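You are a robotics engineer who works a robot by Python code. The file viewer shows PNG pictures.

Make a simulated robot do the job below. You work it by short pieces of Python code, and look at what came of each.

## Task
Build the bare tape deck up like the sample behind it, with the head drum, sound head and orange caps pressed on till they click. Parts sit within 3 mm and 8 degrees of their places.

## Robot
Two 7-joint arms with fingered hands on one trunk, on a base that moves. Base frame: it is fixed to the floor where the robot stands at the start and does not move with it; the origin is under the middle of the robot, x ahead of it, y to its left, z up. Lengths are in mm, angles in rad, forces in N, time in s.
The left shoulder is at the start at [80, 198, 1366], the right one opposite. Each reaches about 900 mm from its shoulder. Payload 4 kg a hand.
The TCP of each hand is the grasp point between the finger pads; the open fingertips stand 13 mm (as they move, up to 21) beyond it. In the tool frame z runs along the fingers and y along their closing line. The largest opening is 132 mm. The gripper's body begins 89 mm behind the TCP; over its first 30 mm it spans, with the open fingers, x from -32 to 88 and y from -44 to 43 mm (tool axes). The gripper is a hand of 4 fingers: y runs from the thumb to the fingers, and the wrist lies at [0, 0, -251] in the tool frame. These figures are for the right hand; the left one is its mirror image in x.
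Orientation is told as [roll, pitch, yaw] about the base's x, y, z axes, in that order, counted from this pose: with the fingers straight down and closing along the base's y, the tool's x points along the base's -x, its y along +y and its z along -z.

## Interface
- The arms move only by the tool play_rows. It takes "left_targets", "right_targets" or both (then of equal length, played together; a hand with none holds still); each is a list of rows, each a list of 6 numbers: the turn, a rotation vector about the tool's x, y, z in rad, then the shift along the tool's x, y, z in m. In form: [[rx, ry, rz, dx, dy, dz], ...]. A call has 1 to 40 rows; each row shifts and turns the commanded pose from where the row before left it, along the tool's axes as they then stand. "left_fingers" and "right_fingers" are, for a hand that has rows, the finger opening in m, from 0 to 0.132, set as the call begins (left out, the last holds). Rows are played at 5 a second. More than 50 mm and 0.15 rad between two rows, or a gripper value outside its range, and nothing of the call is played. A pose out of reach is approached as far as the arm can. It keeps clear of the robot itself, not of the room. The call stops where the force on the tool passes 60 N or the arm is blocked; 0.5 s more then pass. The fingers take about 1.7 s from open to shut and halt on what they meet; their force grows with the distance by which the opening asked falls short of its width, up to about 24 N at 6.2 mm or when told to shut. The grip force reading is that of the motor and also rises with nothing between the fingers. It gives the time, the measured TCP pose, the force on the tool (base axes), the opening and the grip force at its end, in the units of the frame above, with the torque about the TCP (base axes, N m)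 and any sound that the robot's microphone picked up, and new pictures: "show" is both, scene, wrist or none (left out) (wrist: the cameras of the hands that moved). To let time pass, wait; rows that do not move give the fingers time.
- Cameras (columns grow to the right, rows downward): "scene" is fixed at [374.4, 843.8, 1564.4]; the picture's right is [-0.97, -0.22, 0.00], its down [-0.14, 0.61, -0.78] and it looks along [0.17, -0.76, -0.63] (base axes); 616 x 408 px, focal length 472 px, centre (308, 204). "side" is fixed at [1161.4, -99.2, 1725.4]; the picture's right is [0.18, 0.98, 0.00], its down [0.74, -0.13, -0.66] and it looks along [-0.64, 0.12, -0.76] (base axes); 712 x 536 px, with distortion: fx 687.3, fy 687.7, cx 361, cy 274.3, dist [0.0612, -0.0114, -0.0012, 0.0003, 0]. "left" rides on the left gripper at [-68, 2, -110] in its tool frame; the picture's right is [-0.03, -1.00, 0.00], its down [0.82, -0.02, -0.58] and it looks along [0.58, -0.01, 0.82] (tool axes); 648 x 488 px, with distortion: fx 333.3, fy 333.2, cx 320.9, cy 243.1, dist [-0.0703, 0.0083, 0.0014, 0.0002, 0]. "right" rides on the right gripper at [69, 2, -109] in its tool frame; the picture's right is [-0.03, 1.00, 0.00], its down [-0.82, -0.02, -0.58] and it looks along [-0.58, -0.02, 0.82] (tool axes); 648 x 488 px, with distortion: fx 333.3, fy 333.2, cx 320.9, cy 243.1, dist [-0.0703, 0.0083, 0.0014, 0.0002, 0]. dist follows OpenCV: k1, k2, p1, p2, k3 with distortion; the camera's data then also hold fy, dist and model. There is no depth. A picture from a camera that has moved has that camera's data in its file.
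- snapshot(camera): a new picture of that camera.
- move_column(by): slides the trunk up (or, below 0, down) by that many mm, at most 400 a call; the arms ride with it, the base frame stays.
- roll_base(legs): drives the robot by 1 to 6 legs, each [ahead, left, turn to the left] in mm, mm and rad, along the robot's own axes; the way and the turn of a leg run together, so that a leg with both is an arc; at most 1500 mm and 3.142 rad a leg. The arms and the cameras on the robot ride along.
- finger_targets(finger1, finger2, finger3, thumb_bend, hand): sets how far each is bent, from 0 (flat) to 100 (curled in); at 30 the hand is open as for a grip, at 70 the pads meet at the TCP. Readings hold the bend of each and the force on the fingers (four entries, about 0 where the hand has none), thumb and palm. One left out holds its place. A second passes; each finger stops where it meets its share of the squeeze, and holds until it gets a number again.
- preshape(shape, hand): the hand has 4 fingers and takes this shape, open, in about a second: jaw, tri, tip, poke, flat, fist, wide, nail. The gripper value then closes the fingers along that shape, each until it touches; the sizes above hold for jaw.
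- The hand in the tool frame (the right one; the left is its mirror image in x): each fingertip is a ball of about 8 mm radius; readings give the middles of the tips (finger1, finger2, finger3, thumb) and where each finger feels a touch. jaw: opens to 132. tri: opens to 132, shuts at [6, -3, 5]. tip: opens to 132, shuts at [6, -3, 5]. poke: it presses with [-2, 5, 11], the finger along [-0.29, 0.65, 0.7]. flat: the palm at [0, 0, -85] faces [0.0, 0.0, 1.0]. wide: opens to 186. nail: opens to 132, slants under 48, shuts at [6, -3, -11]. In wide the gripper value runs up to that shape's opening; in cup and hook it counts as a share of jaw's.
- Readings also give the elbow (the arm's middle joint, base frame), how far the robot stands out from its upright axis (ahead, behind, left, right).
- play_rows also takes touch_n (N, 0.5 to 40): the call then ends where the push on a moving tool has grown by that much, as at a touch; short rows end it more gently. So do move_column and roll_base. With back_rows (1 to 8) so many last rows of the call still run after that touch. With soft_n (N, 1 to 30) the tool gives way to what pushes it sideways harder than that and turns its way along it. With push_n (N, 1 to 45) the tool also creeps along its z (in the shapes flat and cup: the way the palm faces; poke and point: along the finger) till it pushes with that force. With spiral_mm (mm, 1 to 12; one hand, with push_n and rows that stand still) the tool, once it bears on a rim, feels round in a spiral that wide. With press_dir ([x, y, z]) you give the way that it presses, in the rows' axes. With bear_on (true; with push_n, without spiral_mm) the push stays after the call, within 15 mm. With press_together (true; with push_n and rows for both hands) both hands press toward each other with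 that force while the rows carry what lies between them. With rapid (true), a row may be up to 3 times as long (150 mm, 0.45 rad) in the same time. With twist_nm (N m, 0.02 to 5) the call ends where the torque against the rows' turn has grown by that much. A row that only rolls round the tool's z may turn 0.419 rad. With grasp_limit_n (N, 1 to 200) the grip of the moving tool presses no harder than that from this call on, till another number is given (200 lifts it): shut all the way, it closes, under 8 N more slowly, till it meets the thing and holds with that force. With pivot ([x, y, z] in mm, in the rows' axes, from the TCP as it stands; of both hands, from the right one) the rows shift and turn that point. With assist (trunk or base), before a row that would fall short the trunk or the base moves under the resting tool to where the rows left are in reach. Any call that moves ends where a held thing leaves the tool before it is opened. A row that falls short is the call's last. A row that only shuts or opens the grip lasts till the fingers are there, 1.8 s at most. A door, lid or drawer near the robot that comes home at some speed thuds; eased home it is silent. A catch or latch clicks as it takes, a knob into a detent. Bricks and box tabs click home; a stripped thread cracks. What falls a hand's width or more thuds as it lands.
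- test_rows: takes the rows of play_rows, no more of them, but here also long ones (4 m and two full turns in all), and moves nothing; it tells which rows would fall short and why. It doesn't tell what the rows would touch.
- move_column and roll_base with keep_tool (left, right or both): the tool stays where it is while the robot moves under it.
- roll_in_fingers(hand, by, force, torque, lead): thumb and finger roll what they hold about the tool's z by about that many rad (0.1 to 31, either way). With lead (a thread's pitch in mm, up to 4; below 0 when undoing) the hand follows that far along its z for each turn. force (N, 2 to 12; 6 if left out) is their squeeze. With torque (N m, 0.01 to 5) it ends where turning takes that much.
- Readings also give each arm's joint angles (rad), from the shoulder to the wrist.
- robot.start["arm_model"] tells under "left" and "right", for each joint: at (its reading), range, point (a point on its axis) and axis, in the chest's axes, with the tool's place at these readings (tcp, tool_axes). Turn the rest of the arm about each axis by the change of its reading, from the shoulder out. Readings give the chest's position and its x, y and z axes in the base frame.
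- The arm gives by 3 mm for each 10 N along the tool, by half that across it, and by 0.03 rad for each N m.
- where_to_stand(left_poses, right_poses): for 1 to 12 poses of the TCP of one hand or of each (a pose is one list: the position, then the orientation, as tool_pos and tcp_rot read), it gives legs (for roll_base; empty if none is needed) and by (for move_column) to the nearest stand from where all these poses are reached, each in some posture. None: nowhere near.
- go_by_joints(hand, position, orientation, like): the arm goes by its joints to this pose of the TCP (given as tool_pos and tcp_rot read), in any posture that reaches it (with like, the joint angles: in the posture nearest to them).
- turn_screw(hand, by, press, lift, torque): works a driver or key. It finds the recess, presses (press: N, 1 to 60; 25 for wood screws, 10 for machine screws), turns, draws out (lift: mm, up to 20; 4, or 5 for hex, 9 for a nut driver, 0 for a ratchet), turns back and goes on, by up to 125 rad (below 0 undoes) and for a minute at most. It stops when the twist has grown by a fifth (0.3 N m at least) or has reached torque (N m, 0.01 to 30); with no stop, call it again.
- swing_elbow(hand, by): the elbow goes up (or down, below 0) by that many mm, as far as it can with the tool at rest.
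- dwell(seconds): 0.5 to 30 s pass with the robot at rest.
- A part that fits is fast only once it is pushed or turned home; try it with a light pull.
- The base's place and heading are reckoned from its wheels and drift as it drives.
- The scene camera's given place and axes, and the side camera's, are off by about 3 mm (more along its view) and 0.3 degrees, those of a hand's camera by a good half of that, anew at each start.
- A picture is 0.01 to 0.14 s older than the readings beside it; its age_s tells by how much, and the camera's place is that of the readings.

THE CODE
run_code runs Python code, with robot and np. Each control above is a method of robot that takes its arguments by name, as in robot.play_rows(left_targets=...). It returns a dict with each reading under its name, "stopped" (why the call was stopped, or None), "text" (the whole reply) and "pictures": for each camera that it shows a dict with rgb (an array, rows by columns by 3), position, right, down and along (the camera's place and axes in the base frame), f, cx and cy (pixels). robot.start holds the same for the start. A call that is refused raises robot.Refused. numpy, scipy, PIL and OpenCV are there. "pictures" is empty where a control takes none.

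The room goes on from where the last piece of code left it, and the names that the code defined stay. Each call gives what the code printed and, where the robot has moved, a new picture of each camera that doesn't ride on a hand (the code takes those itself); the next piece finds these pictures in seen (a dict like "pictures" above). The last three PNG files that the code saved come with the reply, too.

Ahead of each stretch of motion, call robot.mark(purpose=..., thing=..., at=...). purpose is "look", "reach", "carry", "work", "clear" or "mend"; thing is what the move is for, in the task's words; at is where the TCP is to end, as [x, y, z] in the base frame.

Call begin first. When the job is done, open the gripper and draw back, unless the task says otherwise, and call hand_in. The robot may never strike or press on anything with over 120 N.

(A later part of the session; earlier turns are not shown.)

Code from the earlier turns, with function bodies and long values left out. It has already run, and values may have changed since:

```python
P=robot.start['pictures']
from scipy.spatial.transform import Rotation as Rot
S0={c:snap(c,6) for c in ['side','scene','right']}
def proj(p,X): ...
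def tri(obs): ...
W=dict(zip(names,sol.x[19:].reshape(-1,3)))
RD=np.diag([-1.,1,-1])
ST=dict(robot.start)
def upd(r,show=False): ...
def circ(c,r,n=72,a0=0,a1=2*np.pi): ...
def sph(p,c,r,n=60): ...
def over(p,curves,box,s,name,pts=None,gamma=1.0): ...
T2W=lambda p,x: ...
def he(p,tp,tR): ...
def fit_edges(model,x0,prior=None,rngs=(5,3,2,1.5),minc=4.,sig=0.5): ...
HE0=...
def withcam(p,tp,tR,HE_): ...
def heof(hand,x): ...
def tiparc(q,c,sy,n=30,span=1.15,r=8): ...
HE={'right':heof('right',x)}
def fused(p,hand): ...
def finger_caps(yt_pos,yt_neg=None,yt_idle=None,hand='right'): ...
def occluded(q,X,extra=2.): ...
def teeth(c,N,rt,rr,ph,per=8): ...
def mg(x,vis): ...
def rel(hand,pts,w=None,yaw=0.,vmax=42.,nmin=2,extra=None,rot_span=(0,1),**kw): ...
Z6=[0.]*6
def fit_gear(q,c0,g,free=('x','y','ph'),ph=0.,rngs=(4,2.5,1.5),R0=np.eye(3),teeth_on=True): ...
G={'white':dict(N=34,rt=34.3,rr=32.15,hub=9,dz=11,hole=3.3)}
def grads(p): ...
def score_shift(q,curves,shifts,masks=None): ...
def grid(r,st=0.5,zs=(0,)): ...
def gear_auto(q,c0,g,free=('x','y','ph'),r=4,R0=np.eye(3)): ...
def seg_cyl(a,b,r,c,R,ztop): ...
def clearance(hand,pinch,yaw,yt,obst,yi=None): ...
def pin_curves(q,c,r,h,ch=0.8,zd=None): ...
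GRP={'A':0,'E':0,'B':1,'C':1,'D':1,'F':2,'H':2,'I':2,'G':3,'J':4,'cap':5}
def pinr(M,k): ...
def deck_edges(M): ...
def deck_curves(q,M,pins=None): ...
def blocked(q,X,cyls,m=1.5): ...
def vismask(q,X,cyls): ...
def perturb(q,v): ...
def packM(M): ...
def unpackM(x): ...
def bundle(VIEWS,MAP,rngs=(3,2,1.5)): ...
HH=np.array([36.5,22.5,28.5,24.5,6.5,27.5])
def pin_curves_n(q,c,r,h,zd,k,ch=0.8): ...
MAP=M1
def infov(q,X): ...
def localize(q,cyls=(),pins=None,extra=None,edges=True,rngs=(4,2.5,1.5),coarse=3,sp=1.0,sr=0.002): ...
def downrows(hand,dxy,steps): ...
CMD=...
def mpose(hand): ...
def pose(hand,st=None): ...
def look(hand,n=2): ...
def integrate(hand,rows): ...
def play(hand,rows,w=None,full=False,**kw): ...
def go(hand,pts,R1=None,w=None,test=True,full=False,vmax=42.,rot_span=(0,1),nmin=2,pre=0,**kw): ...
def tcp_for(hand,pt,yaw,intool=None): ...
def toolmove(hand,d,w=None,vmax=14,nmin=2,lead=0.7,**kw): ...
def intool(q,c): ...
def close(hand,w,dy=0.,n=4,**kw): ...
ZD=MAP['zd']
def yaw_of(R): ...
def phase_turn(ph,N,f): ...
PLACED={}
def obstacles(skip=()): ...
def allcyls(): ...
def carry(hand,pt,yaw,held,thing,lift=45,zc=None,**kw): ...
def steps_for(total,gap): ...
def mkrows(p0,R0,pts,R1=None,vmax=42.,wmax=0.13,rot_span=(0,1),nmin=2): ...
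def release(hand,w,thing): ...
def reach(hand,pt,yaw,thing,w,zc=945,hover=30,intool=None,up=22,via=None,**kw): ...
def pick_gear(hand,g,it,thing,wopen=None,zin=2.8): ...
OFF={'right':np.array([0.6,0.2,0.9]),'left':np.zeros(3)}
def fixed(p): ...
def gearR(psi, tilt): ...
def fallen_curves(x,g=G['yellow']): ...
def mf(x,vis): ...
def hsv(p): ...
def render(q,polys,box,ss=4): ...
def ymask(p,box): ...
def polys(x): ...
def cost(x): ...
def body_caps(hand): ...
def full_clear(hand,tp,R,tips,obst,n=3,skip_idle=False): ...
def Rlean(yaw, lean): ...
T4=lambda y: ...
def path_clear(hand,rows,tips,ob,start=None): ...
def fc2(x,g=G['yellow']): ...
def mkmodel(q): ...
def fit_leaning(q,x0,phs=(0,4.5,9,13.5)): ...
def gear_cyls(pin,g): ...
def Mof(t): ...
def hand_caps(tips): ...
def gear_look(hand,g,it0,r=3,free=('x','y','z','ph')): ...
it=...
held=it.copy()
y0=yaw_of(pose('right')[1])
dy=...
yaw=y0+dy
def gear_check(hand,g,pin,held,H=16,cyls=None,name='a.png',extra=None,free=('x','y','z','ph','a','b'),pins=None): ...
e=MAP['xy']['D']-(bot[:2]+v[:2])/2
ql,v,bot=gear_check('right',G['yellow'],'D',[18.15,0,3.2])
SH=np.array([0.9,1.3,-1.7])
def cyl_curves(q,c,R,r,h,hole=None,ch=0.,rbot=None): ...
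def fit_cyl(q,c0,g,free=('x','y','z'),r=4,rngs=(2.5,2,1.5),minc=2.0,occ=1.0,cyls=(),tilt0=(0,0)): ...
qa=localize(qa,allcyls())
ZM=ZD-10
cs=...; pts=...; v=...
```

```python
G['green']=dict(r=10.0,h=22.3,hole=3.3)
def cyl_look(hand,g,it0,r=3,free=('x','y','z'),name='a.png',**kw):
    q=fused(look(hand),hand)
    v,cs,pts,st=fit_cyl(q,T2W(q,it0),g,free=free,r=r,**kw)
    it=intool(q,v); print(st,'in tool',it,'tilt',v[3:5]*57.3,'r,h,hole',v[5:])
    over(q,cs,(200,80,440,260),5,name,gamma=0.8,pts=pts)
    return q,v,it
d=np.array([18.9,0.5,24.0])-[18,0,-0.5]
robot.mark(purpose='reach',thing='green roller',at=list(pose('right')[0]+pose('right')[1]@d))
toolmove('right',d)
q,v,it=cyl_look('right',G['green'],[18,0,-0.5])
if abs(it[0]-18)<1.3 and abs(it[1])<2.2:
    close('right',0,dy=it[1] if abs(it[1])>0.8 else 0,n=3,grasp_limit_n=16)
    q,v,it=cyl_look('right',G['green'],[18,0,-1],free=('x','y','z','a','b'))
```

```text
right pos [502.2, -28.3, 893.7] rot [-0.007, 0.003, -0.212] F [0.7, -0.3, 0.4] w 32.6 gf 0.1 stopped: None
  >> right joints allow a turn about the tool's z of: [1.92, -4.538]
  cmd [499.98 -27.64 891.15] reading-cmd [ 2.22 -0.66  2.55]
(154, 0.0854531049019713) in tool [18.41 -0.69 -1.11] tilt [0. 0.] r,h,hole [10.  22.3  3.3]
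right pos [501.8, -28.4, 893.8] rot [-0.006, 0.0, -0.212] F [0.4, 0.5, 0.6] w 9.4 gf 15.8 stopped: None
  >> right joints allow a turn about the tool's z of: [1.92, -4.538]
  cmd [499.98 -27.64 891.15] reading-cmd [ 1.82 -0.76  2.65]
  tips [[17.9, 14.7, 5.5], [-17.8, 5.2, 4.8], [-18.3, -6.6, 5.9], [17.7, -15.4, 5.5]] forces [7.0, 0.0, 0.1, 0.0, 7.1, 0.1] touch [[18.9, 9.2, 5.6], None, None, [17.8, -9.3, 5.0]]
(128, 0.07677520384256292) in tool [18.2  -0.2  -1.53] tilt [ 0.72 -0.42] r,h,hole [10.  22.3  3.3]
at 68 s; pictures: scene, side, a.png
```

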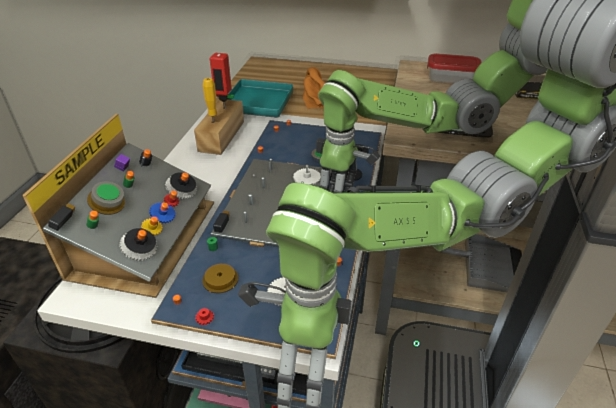

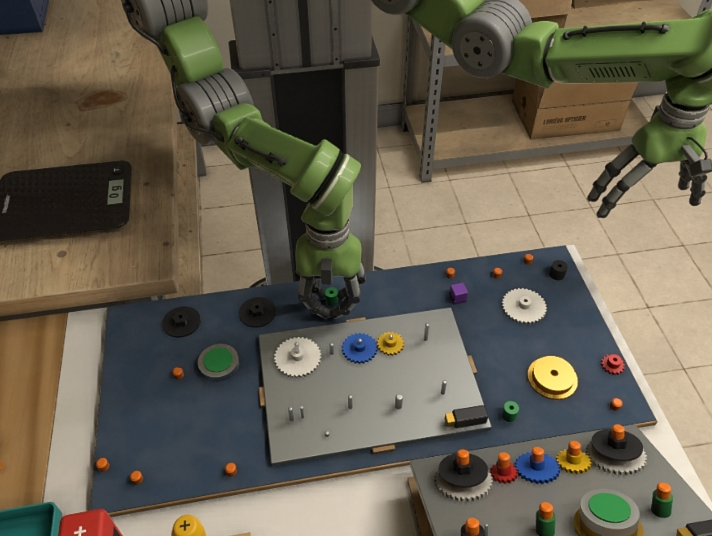

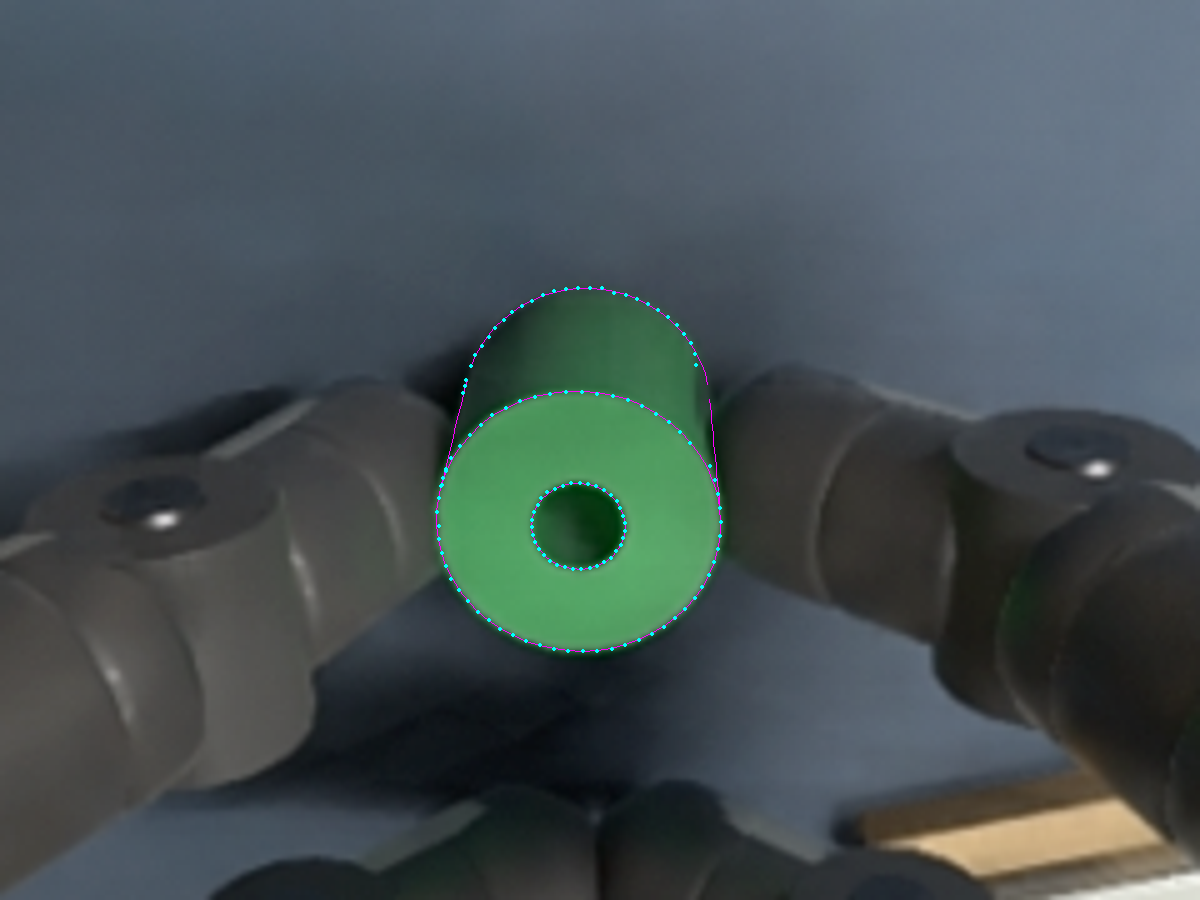

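```python
held=it.copy(); yaw=np.radians(-12)
OFF['right']=np.array([0.5,-1.2,2.0])
print(clearance('right',[*MAP['xy']['H'],ZD+16],yaw,22,obstacles(['H'])))
def cyl_check(hand,g,pin,held,name='a.png',free=('x','y','z','a','b'),extra=None,box=(0,0,648,400),s=2.2,zrest=0,**kw):
    qa=fused(look(hand,2),hand); c=T2W(qa,held)
    ql=localize(qa,[(c,g['r']+1,c[2]-g['h'],c[2])]+allcyls(),extra=extra)
    v,cs,pts,st=fit_cyl(ql,T2W(ql,held),g,free=free,r=1.5,**kw)
    bot=v[:3]+Rot.from_rotvec([v[3],v[4],0]).apply([0,0,-g['h']])
    print('part',v[:3],'tilt deg',v[3:5]*57.3,st,'in tool',intool(ql,v),'tool-cmd',ql['tp']-pose(hand)[0])
    print('pin - bore(bottom)',MAP['xy'][pin]-bot[:2],'(top)',MAP['xy'][pin]-v[:2],'gap to pin top',bot[2]-ZD-HH[GRP[pin]],'to rest',bot[2]-ZD-zrest)
    over(ql,ql['cs']+cs,box,s,name,pts=np.vstack([ql['pts'],pts]))
    return ql,v,bot
carry('right',np.r_[MAP['xy']['H'],ZD+29.2+6+22.3]-OFF['right'],yaw,held,'green roller',zc=942,vmax=32)
ql,v,bot=cyl_check('right',G['green'],'H',held)
```

```text
[(np.float64(3.4), 'J'), (np.float64(17.2), 'G')]
right pos [700.9, -31.6, 935.5] rot [-0.008, 0.003, -0.211] F [-0.2, 0.6, 0.4] w 9.5 gf 15.8 stopped: None
  >> right joints allow a turn about the tool's z of: [1.745, -4.363]
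  cmd [699.81 -31.39 934.51] reading-cmd [ 1.09 -0.21  0.99]
loc [-0.05  0.53 -0.9 ] [-3.2  -0.13 -2.82] (120, 0.1677632234438586)
part [683.29 -27.31 936.09] tilt deg [ 0.62 -0.22] (120, 0.08038320063009655) in tool [17.91  0.08 -1.53] tool-cmd [0.96 0.18 0.03]
pin - bore(bottom) [-0.91 -1.93] (top) [-0.82 -1.69] gap to pin top 4.060496020670417 to rest 33.260496020670416
at 71 s; pictures: scene, side, a.png
```

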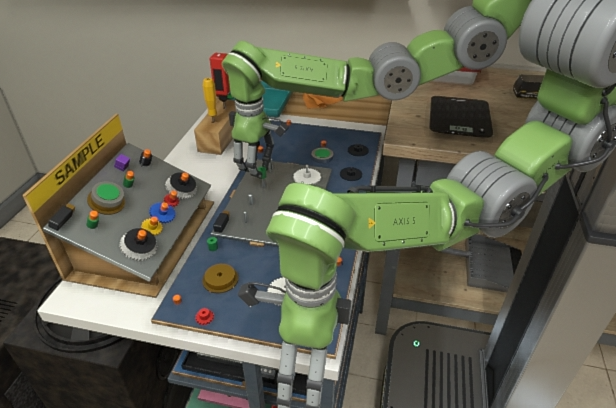

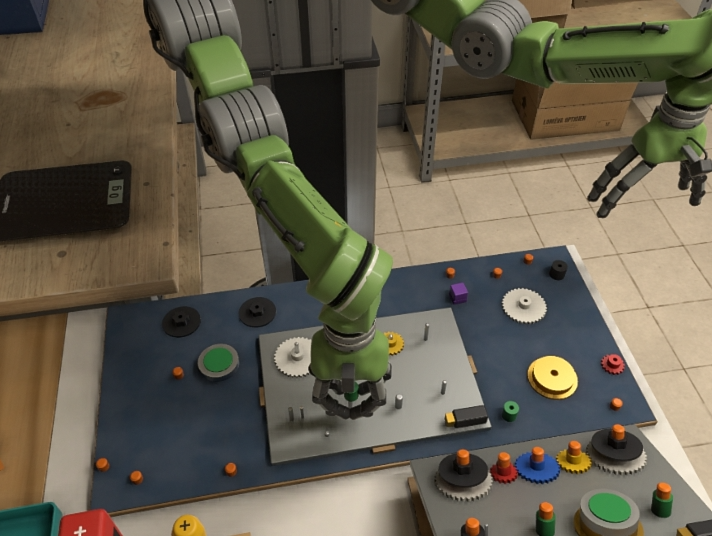

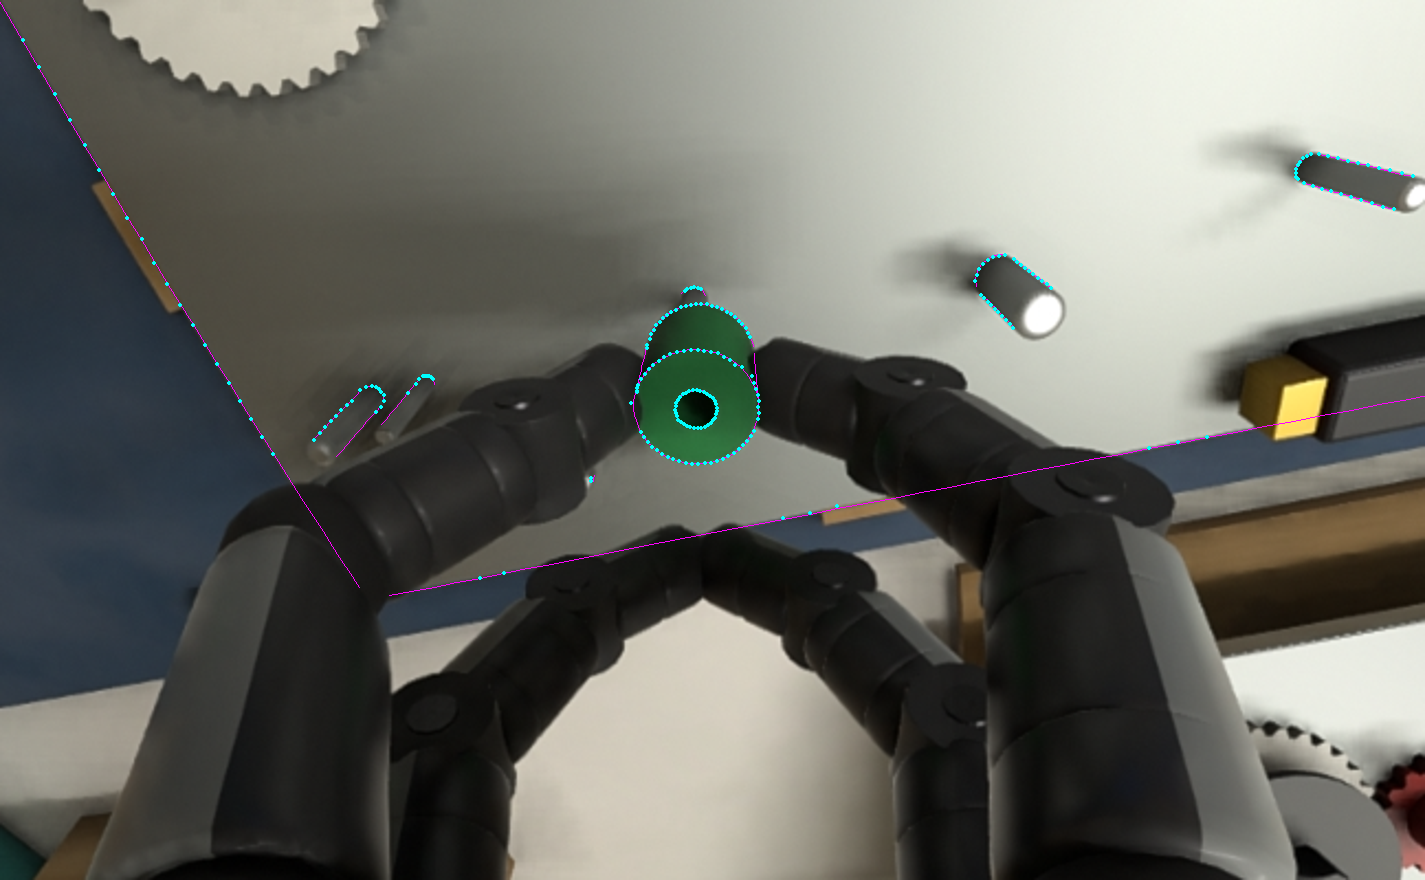

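```python
def thread(hand,check,pin,v,bot,thing,zrest=0,extra_down=0.3,touch=4):
    e=MAP['xy'][pin]-(0.7*bot[:2]+0.3*v[:2]); gap=bot[2]-ZD-HH[GRP[pin]]
    robot.mark(purpose='carry',thing=thing,at=list(pose(hand)[0]+[e[0],e[1],-(bot[2]-ZD-zrest)]))
    if np.linalg.norm(e)>1.1:
        rel(hand,[[e[0]*0.9,e[1]*0.9,-max(gap-2.8,0.3)]],nmin=2)
        ql,v,bot=check()
        e=MAP['xy'][pin]-(0.7*bot[:2]+0.3*v[:2]); gap=bot[2]-ZD-HH[GRP[pin]]
        if np.linalg.norm(e)>1.3: print('still off'); return ql,v,bot
    r=play(hand,downrows(hand,e*0.85,steps_for(bot[2]-ZD-zrest+extra_down,gap)),touch_n=touch)
    print(ST[hand+'_finger forces'])
    return check()
ql,v,bot=thread('right',lambda:cyl_check('right',G['green'],'H',[17.9,0.1,-1.5]),'H',v,bot,'green roller')
```

```text
right pos [699.4, -33.8, 933.9] rot [-0.006, -0.001, -0.212] F [0.0, -0.2, -0.2] w 9.5 gf 15.8 stopped: None
  >> right joints allow a turn about the tool's z of: [1.745, -4.363]
  cmd [699.01 -33.06 933.25] reading-cmd [ 0.39 -0.74  0.65]
loc [-0.06  1.09 -0.82] [-4.04  0.32 -2.29] (112, 0.1885099533044042)
part [682.33 -29.04 935.18] tilt deg [ 0.65 -0.36] (118, 0.06756924663501815) in tool [17.9   0.08 -1.51] tool-cmd [0.79 0.13 0.43]
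pin - bore(bottom) [-0.01 -0.21] (top) [0.13 0.04] gap to pin top 3.144595747332506 to rest 32.344595747332505
right pos [699.1, -34.3, 901.2] rot [-0.006, 0.0, -0.212] F [-0.6, 0.1, 0.9] w 9.5 gf 16.3 stopped: None
  >> right joints allow a turn about the tool's z of: [1.571, -4.538]
  cmd [699.04 -33.18 900.6 ] reading-cmd [ 0.06 -1.12  0.6 ]
[15.2, 0.0, 0.1, 0.0, 14.6, 0.1]
loc [0.13 0.31 0.86] [ 0.8  -0.5  -2.34] (57, 0.3106016277060842)
part [681.88 -29.24 903.51] tilt deg [ 0.43 -0.22] (119, 0.09644379701810224) in tool [17.91  0.35 -1.59] tool-cmd [ 0.26 -0.2   1.3 ]
pin - bore(bottom) [0.5  0.07] (top) [0.59 0.24] gap to pin top -28.51969277189887 to rest 0.6803072281011282
at 74 s; pictures: scene, side, a.png
```

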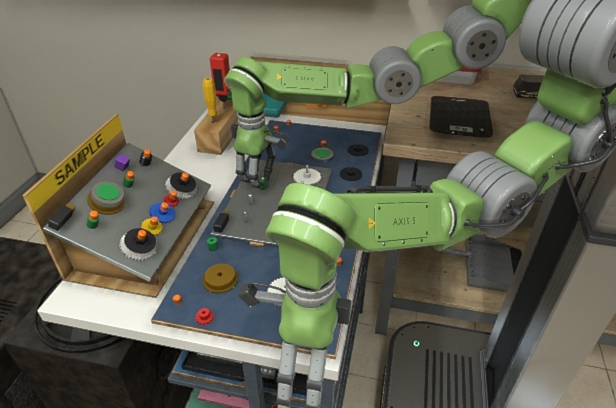

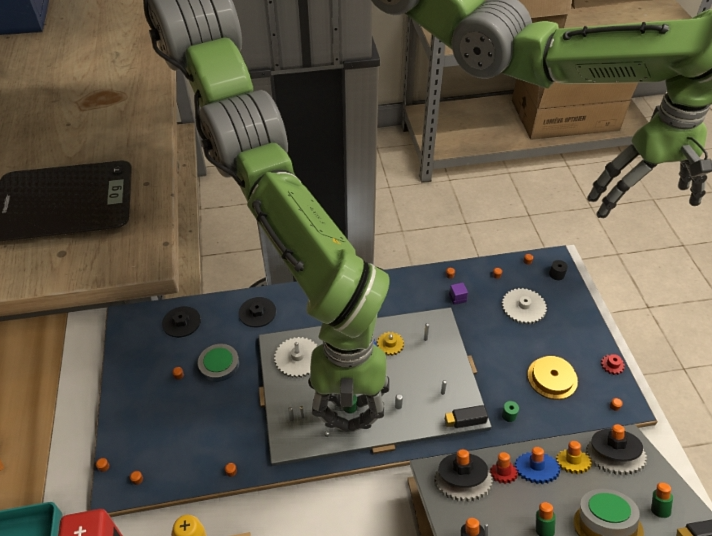

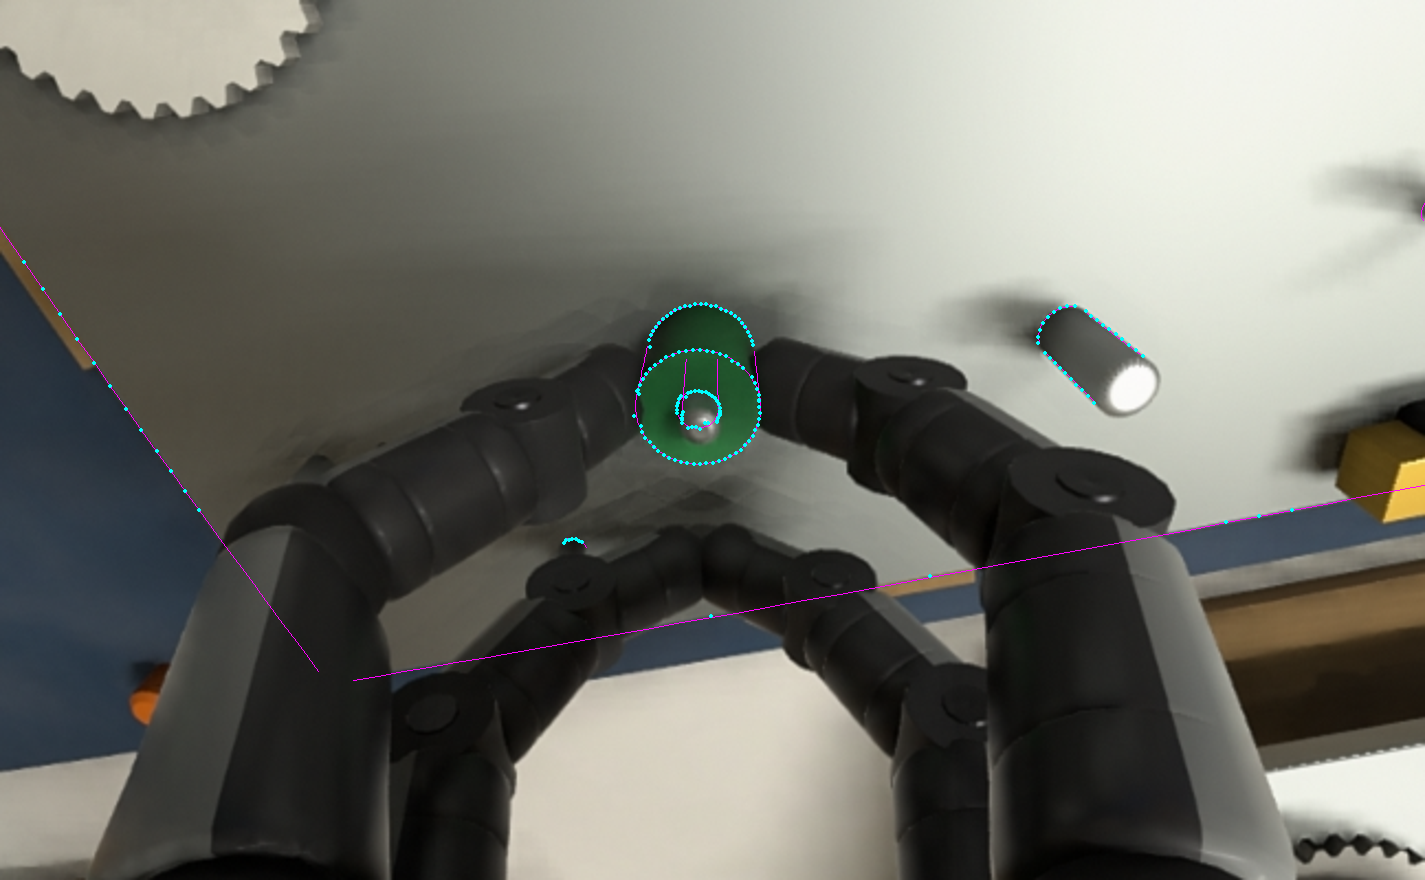

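```python
PLACED['rH']=[(MAP['xy']['H'],10,ZD,ZD+22.3)]
release('right',29,'green roller')
CMD['right'][1]=Rot.from_rotvec([-0.006,0,0]).as_matrix()@CMD['right'][1] if abs(Rot.from_matrix(CMD['right'][1]@RD).as_euler('xyz')[0])<0.002 else CMD['right'][1]
print(Rot.from_matrix(CMD['right'][1]@RD).as_euler('xyz')*1000)
OFF['right']=np.array([0.6,-0.3,1.2])
reach('right',W['drum']+SH-OFF['right'],0.,'head drum',56,zc=950,hover=40,intool=[0,0,1],vmax=36,up=24)
qd=fused(look('right',3),'right')
over(qd,[],(0,0,648,488),2,'a.png')
for nm,a,b in [('near left',(150,279),(647,437)),('near right',(210.5,185),(410,461))]:
    print(nm,tri([(fixed(S0['scene']),np.array(a,float)),(fixed(S0['side']),np.array(b,float))]))
Lc=look('left',4)
print(he(Lc,Lc['tp'],Lc['tR']))
over(Lc,[sph(Lc,T2W(Lc,[sx*18,sy*74,5]),8) for sx in(1,-1) for sy in (1,-1)],(50,130,630,310),2.6,'b.png',gamma=0.7)
```

```text
right pos [699.4, -34.6, 901.4] rot [-0.006, -0.001, -0.212] F [-0.5, -0.1, -0.2] w 30.0 gf 0.0 stopped: None
  >> right joints allow a turn about the tool's z of: [1.571, -4.538]
  cmd [699.04 -33.18 900.6 ] reading-cmd [ 0.36 -1.42  0.8 ]
[  -5.87   -1.25 -209.44]
right pos [573.0, -208.1, 925.3] rot [0.009, -0.001, -0.001] F [0.4, 0.3, 0.4] w 56.3 gf 0.1 stopped: None
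  >> right joints allow a turn about the tool's z of: [2.618, -3.84]
  cmd [ 572.05 -205.16  924.73] reading-cmd [ 0.95 -2.94  0.57]
near left (array([799.39, 332.85, 911.03]), [array([-6.,  2.]), array([-8. , -5.1])])
near right (array([790.18,  30.47, 913.69]), [array([ 0.3, -0.1]), array([0.4, 0.4])])
(array([ -66.89,    0.85, -106.87]), array([[-0.02, -1.  ,  0.  ],
       [ 0.81, -0.02, -0.58],
       [ 0.58, -0.01,  0.81]]))
at 78 s; pictures: scene, side, a.png, b.png
```

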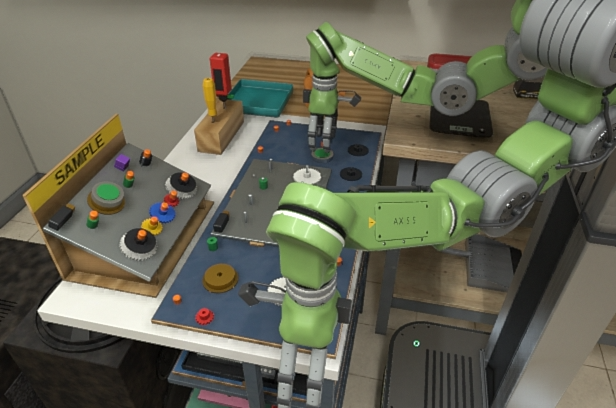

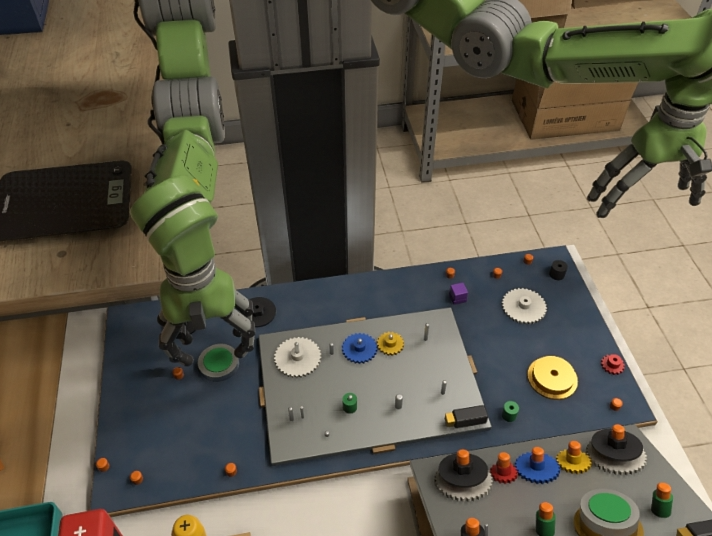

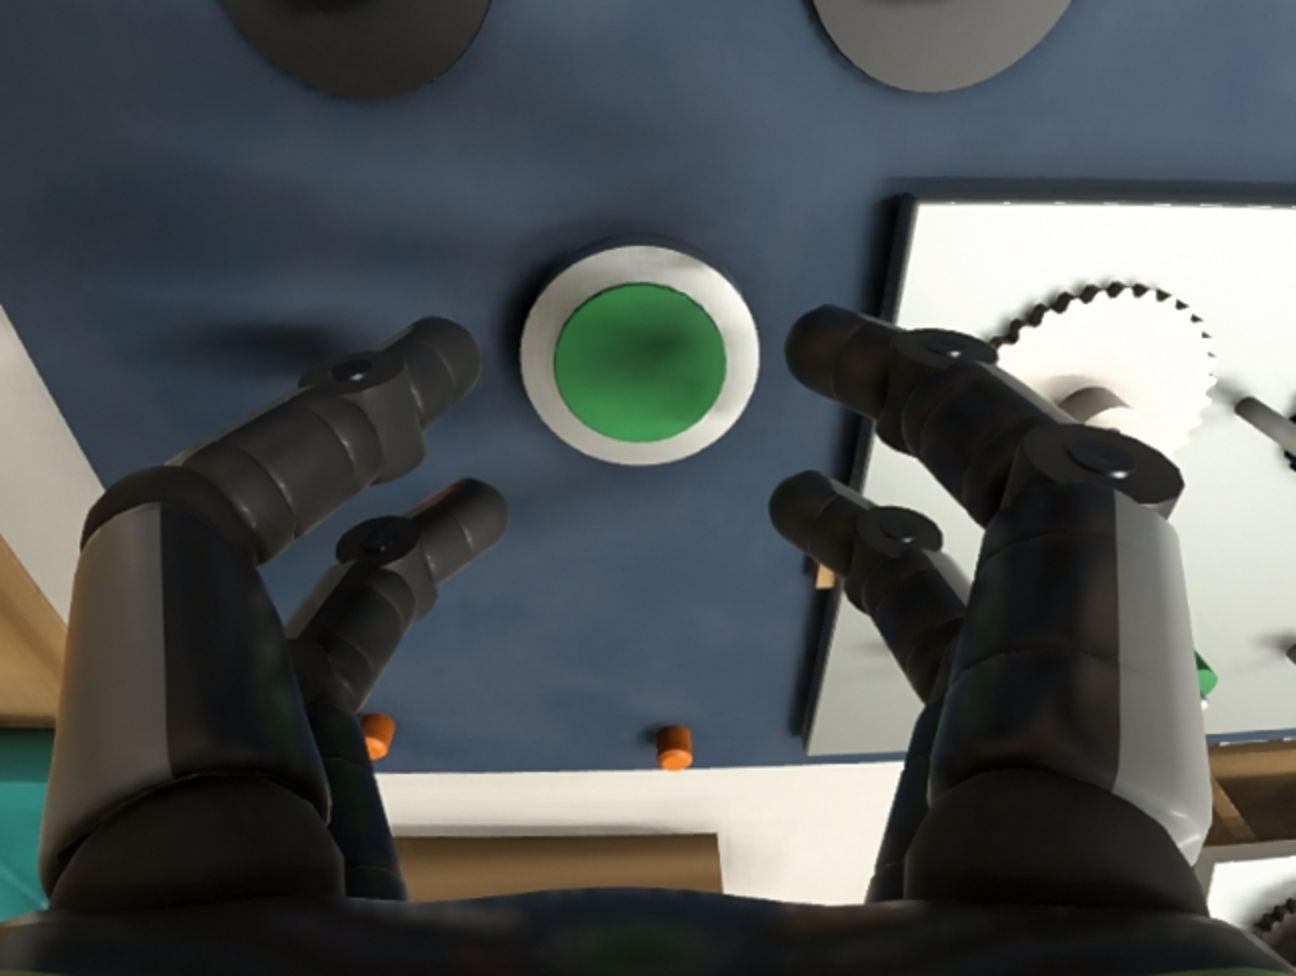

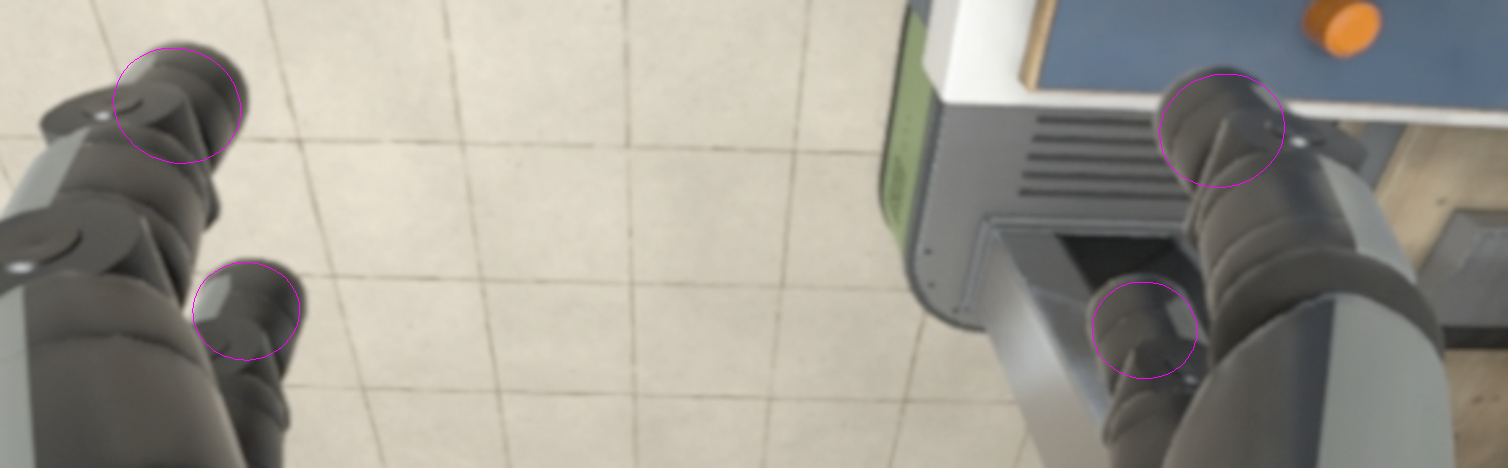

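```python
Rl=np.mean([he(a,b,c)[1] for a,b,c in [(P['left'],*pose('left',robot.start)),(Lc,Lc['tp'],Lc['tR'])]],0)
HE0['left']=(np.array([-68,2.2,-109.3]),Rot.from_matrix(Rl).as_matrix()); HE['left']=HE0['left']
print(mpose('left')[0],CMD['left'][0])
for yy in (-30,-25,-20,-15,15,20,25,30): print(yy,clearance('left',[*MAP['xy']['B'],ZD+14.5],np.radians(yy),20,{k:o for k,o in obstacles(['B']).items() if k not in('gA0','gC0')}))
robot.mark(purpose='reach',thing='red gear',at=[657,366,920])
upd(robot.preshape(shape='tip',hand='left'))
reach('left',W['red']+SH-[0,0,1],np.radians(-22),'red gear',33,zc=960,hover=32,up=0)
La=look('left',4)
def mtl(x,vis):
    out=[]
    for j,(p,yy) in enumerate([(Lc,73.8),(La,np.abs(La['tips'][:,1]).mean())]):
        q=withcam(p,np.zeros(3),np.eye(3),heof('left',x))
        for sx in (1,-1):
            for sy in (1,-1):
                uv=proj(q,tiparc(q,np.array([18.*sx,(yy+x[6+2*j+(sx<0)])*sy,5]),sy,r=8+x[10])); out.append((q,uv,np.ones(len(uv),bool)))
    return out
x,pts,st=fit_edges(mtl,np.zeros(11),prior=lambda x:np.r_[np.repeat(x[:3]/1.5,12),np.repeat(x[3:6]/0.003,12),np.repeat(x[6:10]/0.25,12),x[10]/0.5],sig=1.0,minc=2.5)
print(x,st); HE['left']=heof('left',x); print(HE['left'][0],he(La,La['tp'],La['tR'])[0])
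qa=fused(La,'left')
v,cs,pts,st=gear_auto(qa,W['red']+SH,G['red'],free=('x','y','z','ph'),r=6)
it=intool(qa,v); print(v,st,qa['tp'],'in tool',it)
over(qa,cs+[sph(qa,T2W(qa,[sx*18,sy*np.abs(La['tips'][:,1]).mean(),5]),8) for sx in(1,-1) for sy in (1,-1)],(120,0,520,300),3.5,'a.png',pts=pts)
```

```text
[454.2 476.6 987.4] [453.2 475.5 985.5]
-30 [(np.float64(2.2), 'gC1'), (np.float64(4.4), 'C')]
-25 [(np.float64(5.2), 'gC1'), (np.float64(7.2), 'C')]
-20 [(np.float64(3.6), 'gC1'), (np.float64(4.6), 'C')]
-15 [(np.float64(2.3), 'gC1'), (np.float64(2.4), 'C')]
15 [(np.float64(2.3), 'gC1'), (np.float64(2.5), 'C')]
20 [(np.float64(3.7), 'gC1'), (np.float64(4.7), 'C')]
25 [(np.float64(4.1), 'A'), (np.float64(5.3), 'gC1')]
30 [(np.float64(-0.2), 'A'), (np.float64(4.0), 'gA1')]
left pos [657.9, 367.1, 921.4] rot [0.002, -0.006, -0.382] F [0.1, -0.1, 0.8] w 33.3 gf 0.1 stopped: None
  >> left joints allow a turn about the tool's z of: [4.712, -1.571]
  cmd [657.76 367.45 920.45] reading-cmd [ 0.14 -0.35  0.95]
[ 1.65 -0.68  0.21 -0.    0.   -0.   -0.03 -0.03  0.08  0.04 -0.27] (235, 0.33743568617158975)
[ -66.35    1.52 -109.09] [ -66.89    1.39 -109.5 ]
[673.3  360.07 887.46   0.13   0.     0.  ] (222, 0.14450383325099697) [657.06 366.94 921.6 ] in tool [-17.48  -0.37  34.22]
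at 82 s; pictures: scene, side, a.png
```

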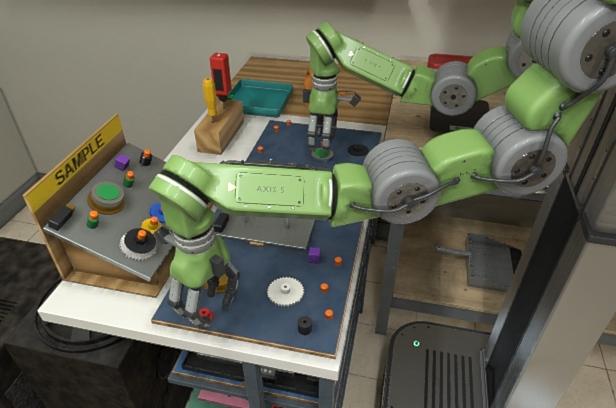

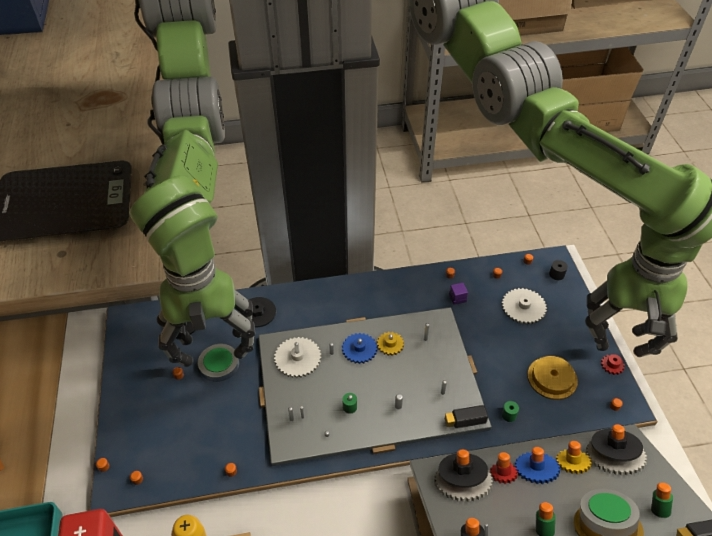

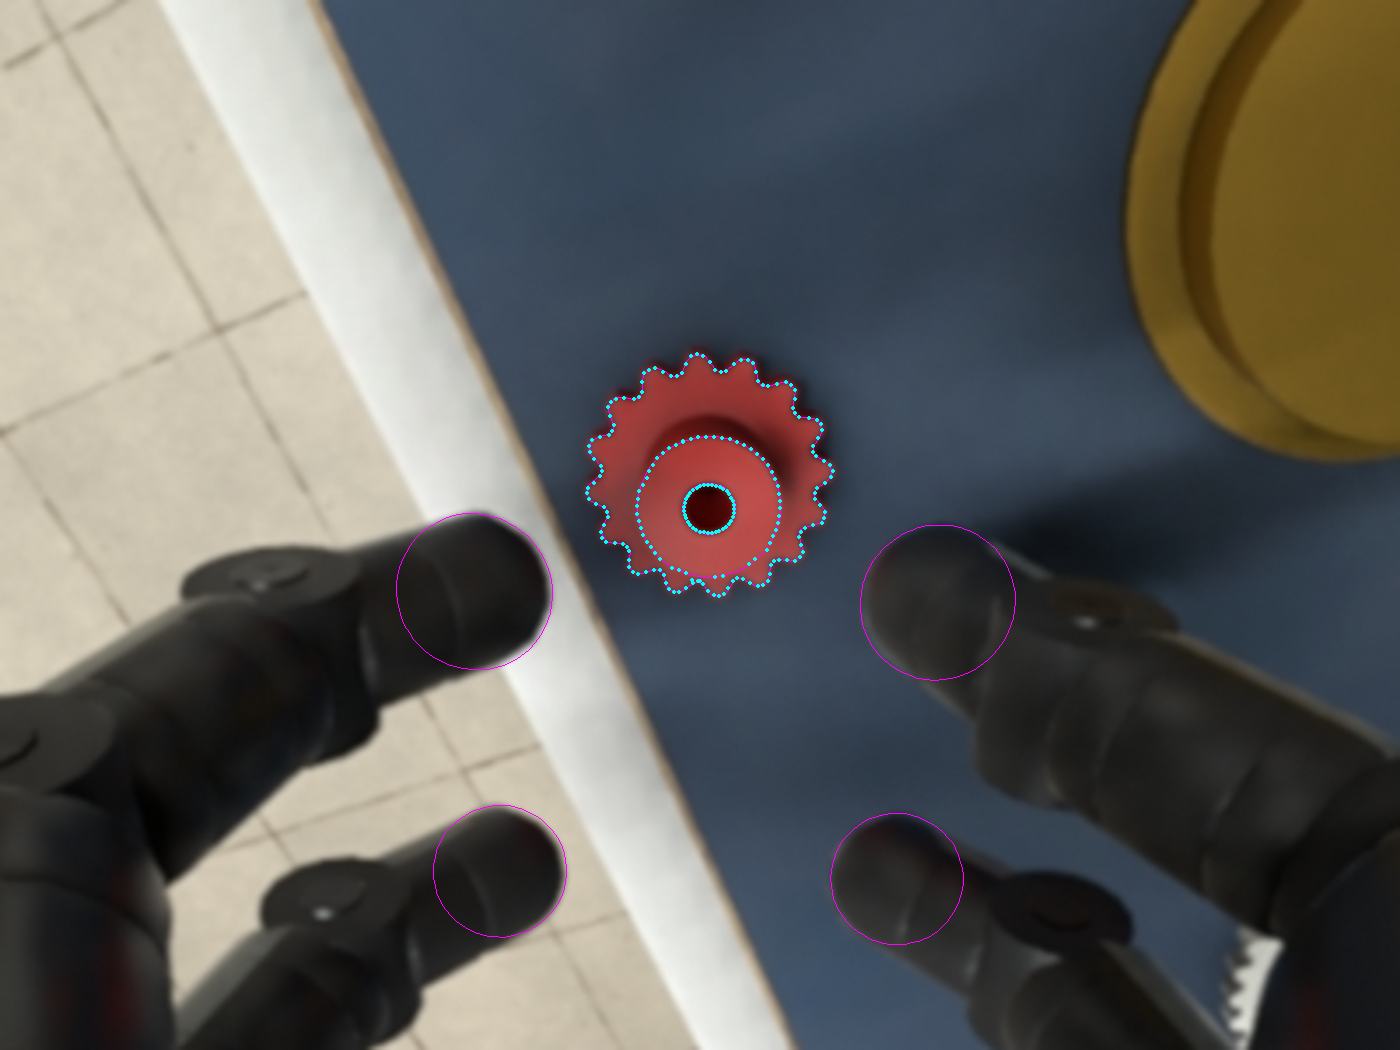

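```python
def descend(hand,it,want,thing,dyaw=0.,w=None,vmax=12):
    """move so that the point now at it (tool frame) comes to lie at want"""
    p0,R0=pose(hand); R1=Rot.from_rotvec([0,0,dyaw]).as_matrix()@R0
    tgt=p0+R0@np.array(it)-R1@np.array(want,float); d=tgt-p0
    robot.mark(purpose='reach',thing=thing,at=list(tgt))
    return go(hand,[p0+d*[0.9,0.9,0.5],tgt],R1,w=w,vmax=vmax,rot_span=(0,0.6))
dy=phase_turn(v[3],16,0.18); 
if dy>0: dy-=np.radians(22.5)
print(np.degrees(dy))
descend('left',it,[-18,0,3.4],'red gear',dyaw=np.radians(-23)-dy-yaw_of(pose('left')[1]),w=29)
q,v,it=gear_look('left',G['red'],[-18,0,3.4])
```

```text
-11.347137908218645
left pos [655.4, 363.6, 890.9] rot [0.0, 0.002, -0.208] F [-0.7, 0.3, -0.1] w 28.3 gf 0.1 stopped: None
  >> left joints allow a turn about the tool's z of: [4.887, -1.396]
  cmd [656.2  364.2  889.63] reading-cmd [-0.8  -0.6   1.27]
(197, 0.16426362606164147) in tool [-18.8    0.71   4.61] ph,tilt [7.13 0.   0.  ]
at 83 s; pictures: scene, side, a.png
```

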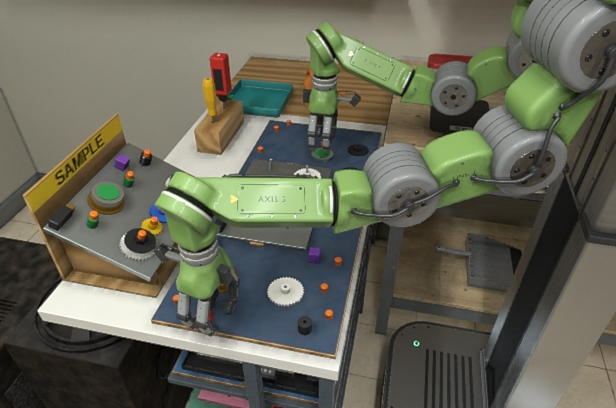

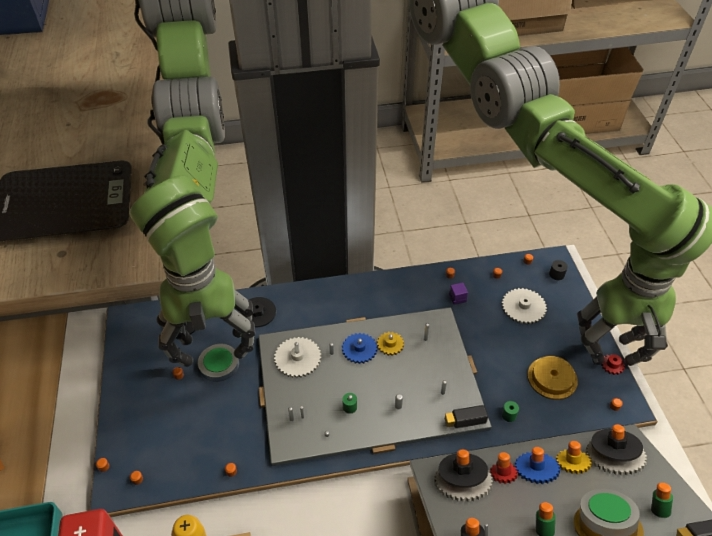

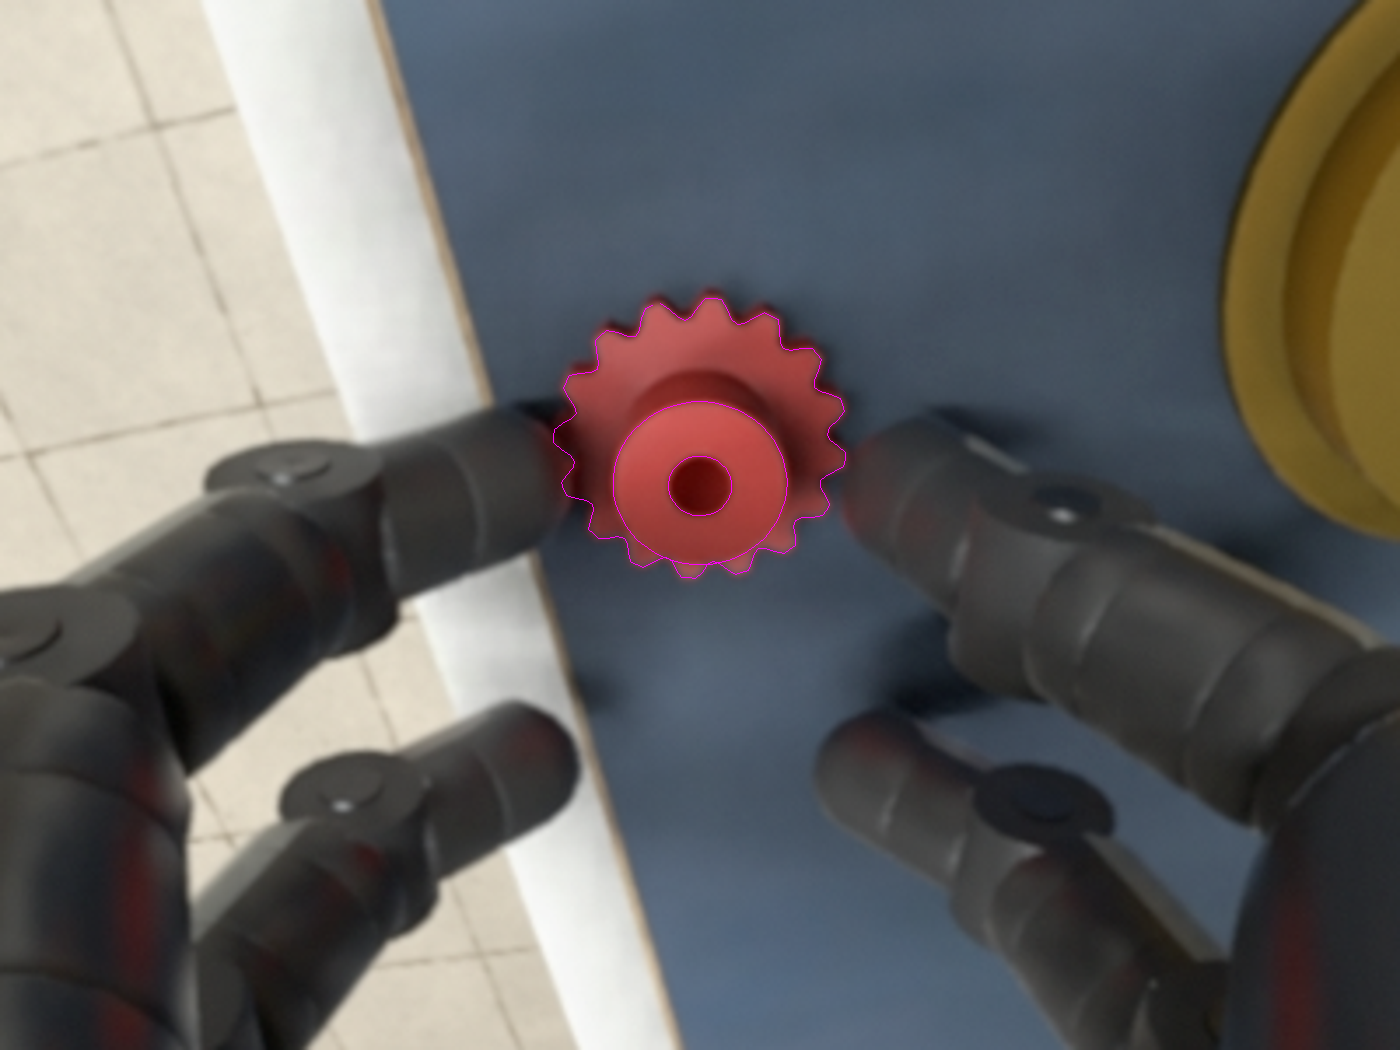

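```python
play('left',[[0,0,0,-0.0006,0.0005,0.0012],Z6],w=22)
q,v,it=gear_look('left',G['red'],[-18,0,3.4])
if it[2]<4.2:
    close('left',0,n=4,grasp_limit_n=18)
    q,v,it=gear_look('left',G['red'],[-18,0,2.8],free=('x','y','z','ph','a','b'))
```

```text
left pos [657.0, 365.0, 892.3] rot [0.001, 0.001, -0.208] F [0.1, 0.2, 0.0] w 20.4 gf 0.0 stopped: None
  >> left joints allow a turn about the tool's z of: [4.887, -1.396]
  cmd [656.89 364.57 888.43] reading-cmd [0.11 0.43 3.87]
(141, 0.22549801008978368) in tool [-17.6   -0.96   2.89] ph,tilt [2.95 0.   0.  ]
left pos [657.2, 363.4, 890.7] rot [0.001, 0.001, -0.208] F [0.5, 0.1, -0.1] w 7.9 gf 17.9 stopped: None
  >> left joints allow a turn about the tool's z of: [4.887, -1.396]
  cmd [656.89 364.57 888.43] reading-cmd [ 0.31 -1.17  2.27]
  tips [[-18.0, 16.4, 5.5], [17.9, 5.5, 3.0], [18.7, -5.2, 3.7], [-19.1, -12.6, 4.8]] forces [17.1, 0.0, 0.0, 0.0, 18.5, 0.0] touch [[-17.3, 16.0, 15.3], None, None, [-18.7, -11.4, 10.2]]
(141, 0.20659021432384775) in tool [-18.36   1.49   2.48] ph,tilt [ 2.59 -2.67  0.7 ]
at 86 s; pictures: scene, side, a.png
```

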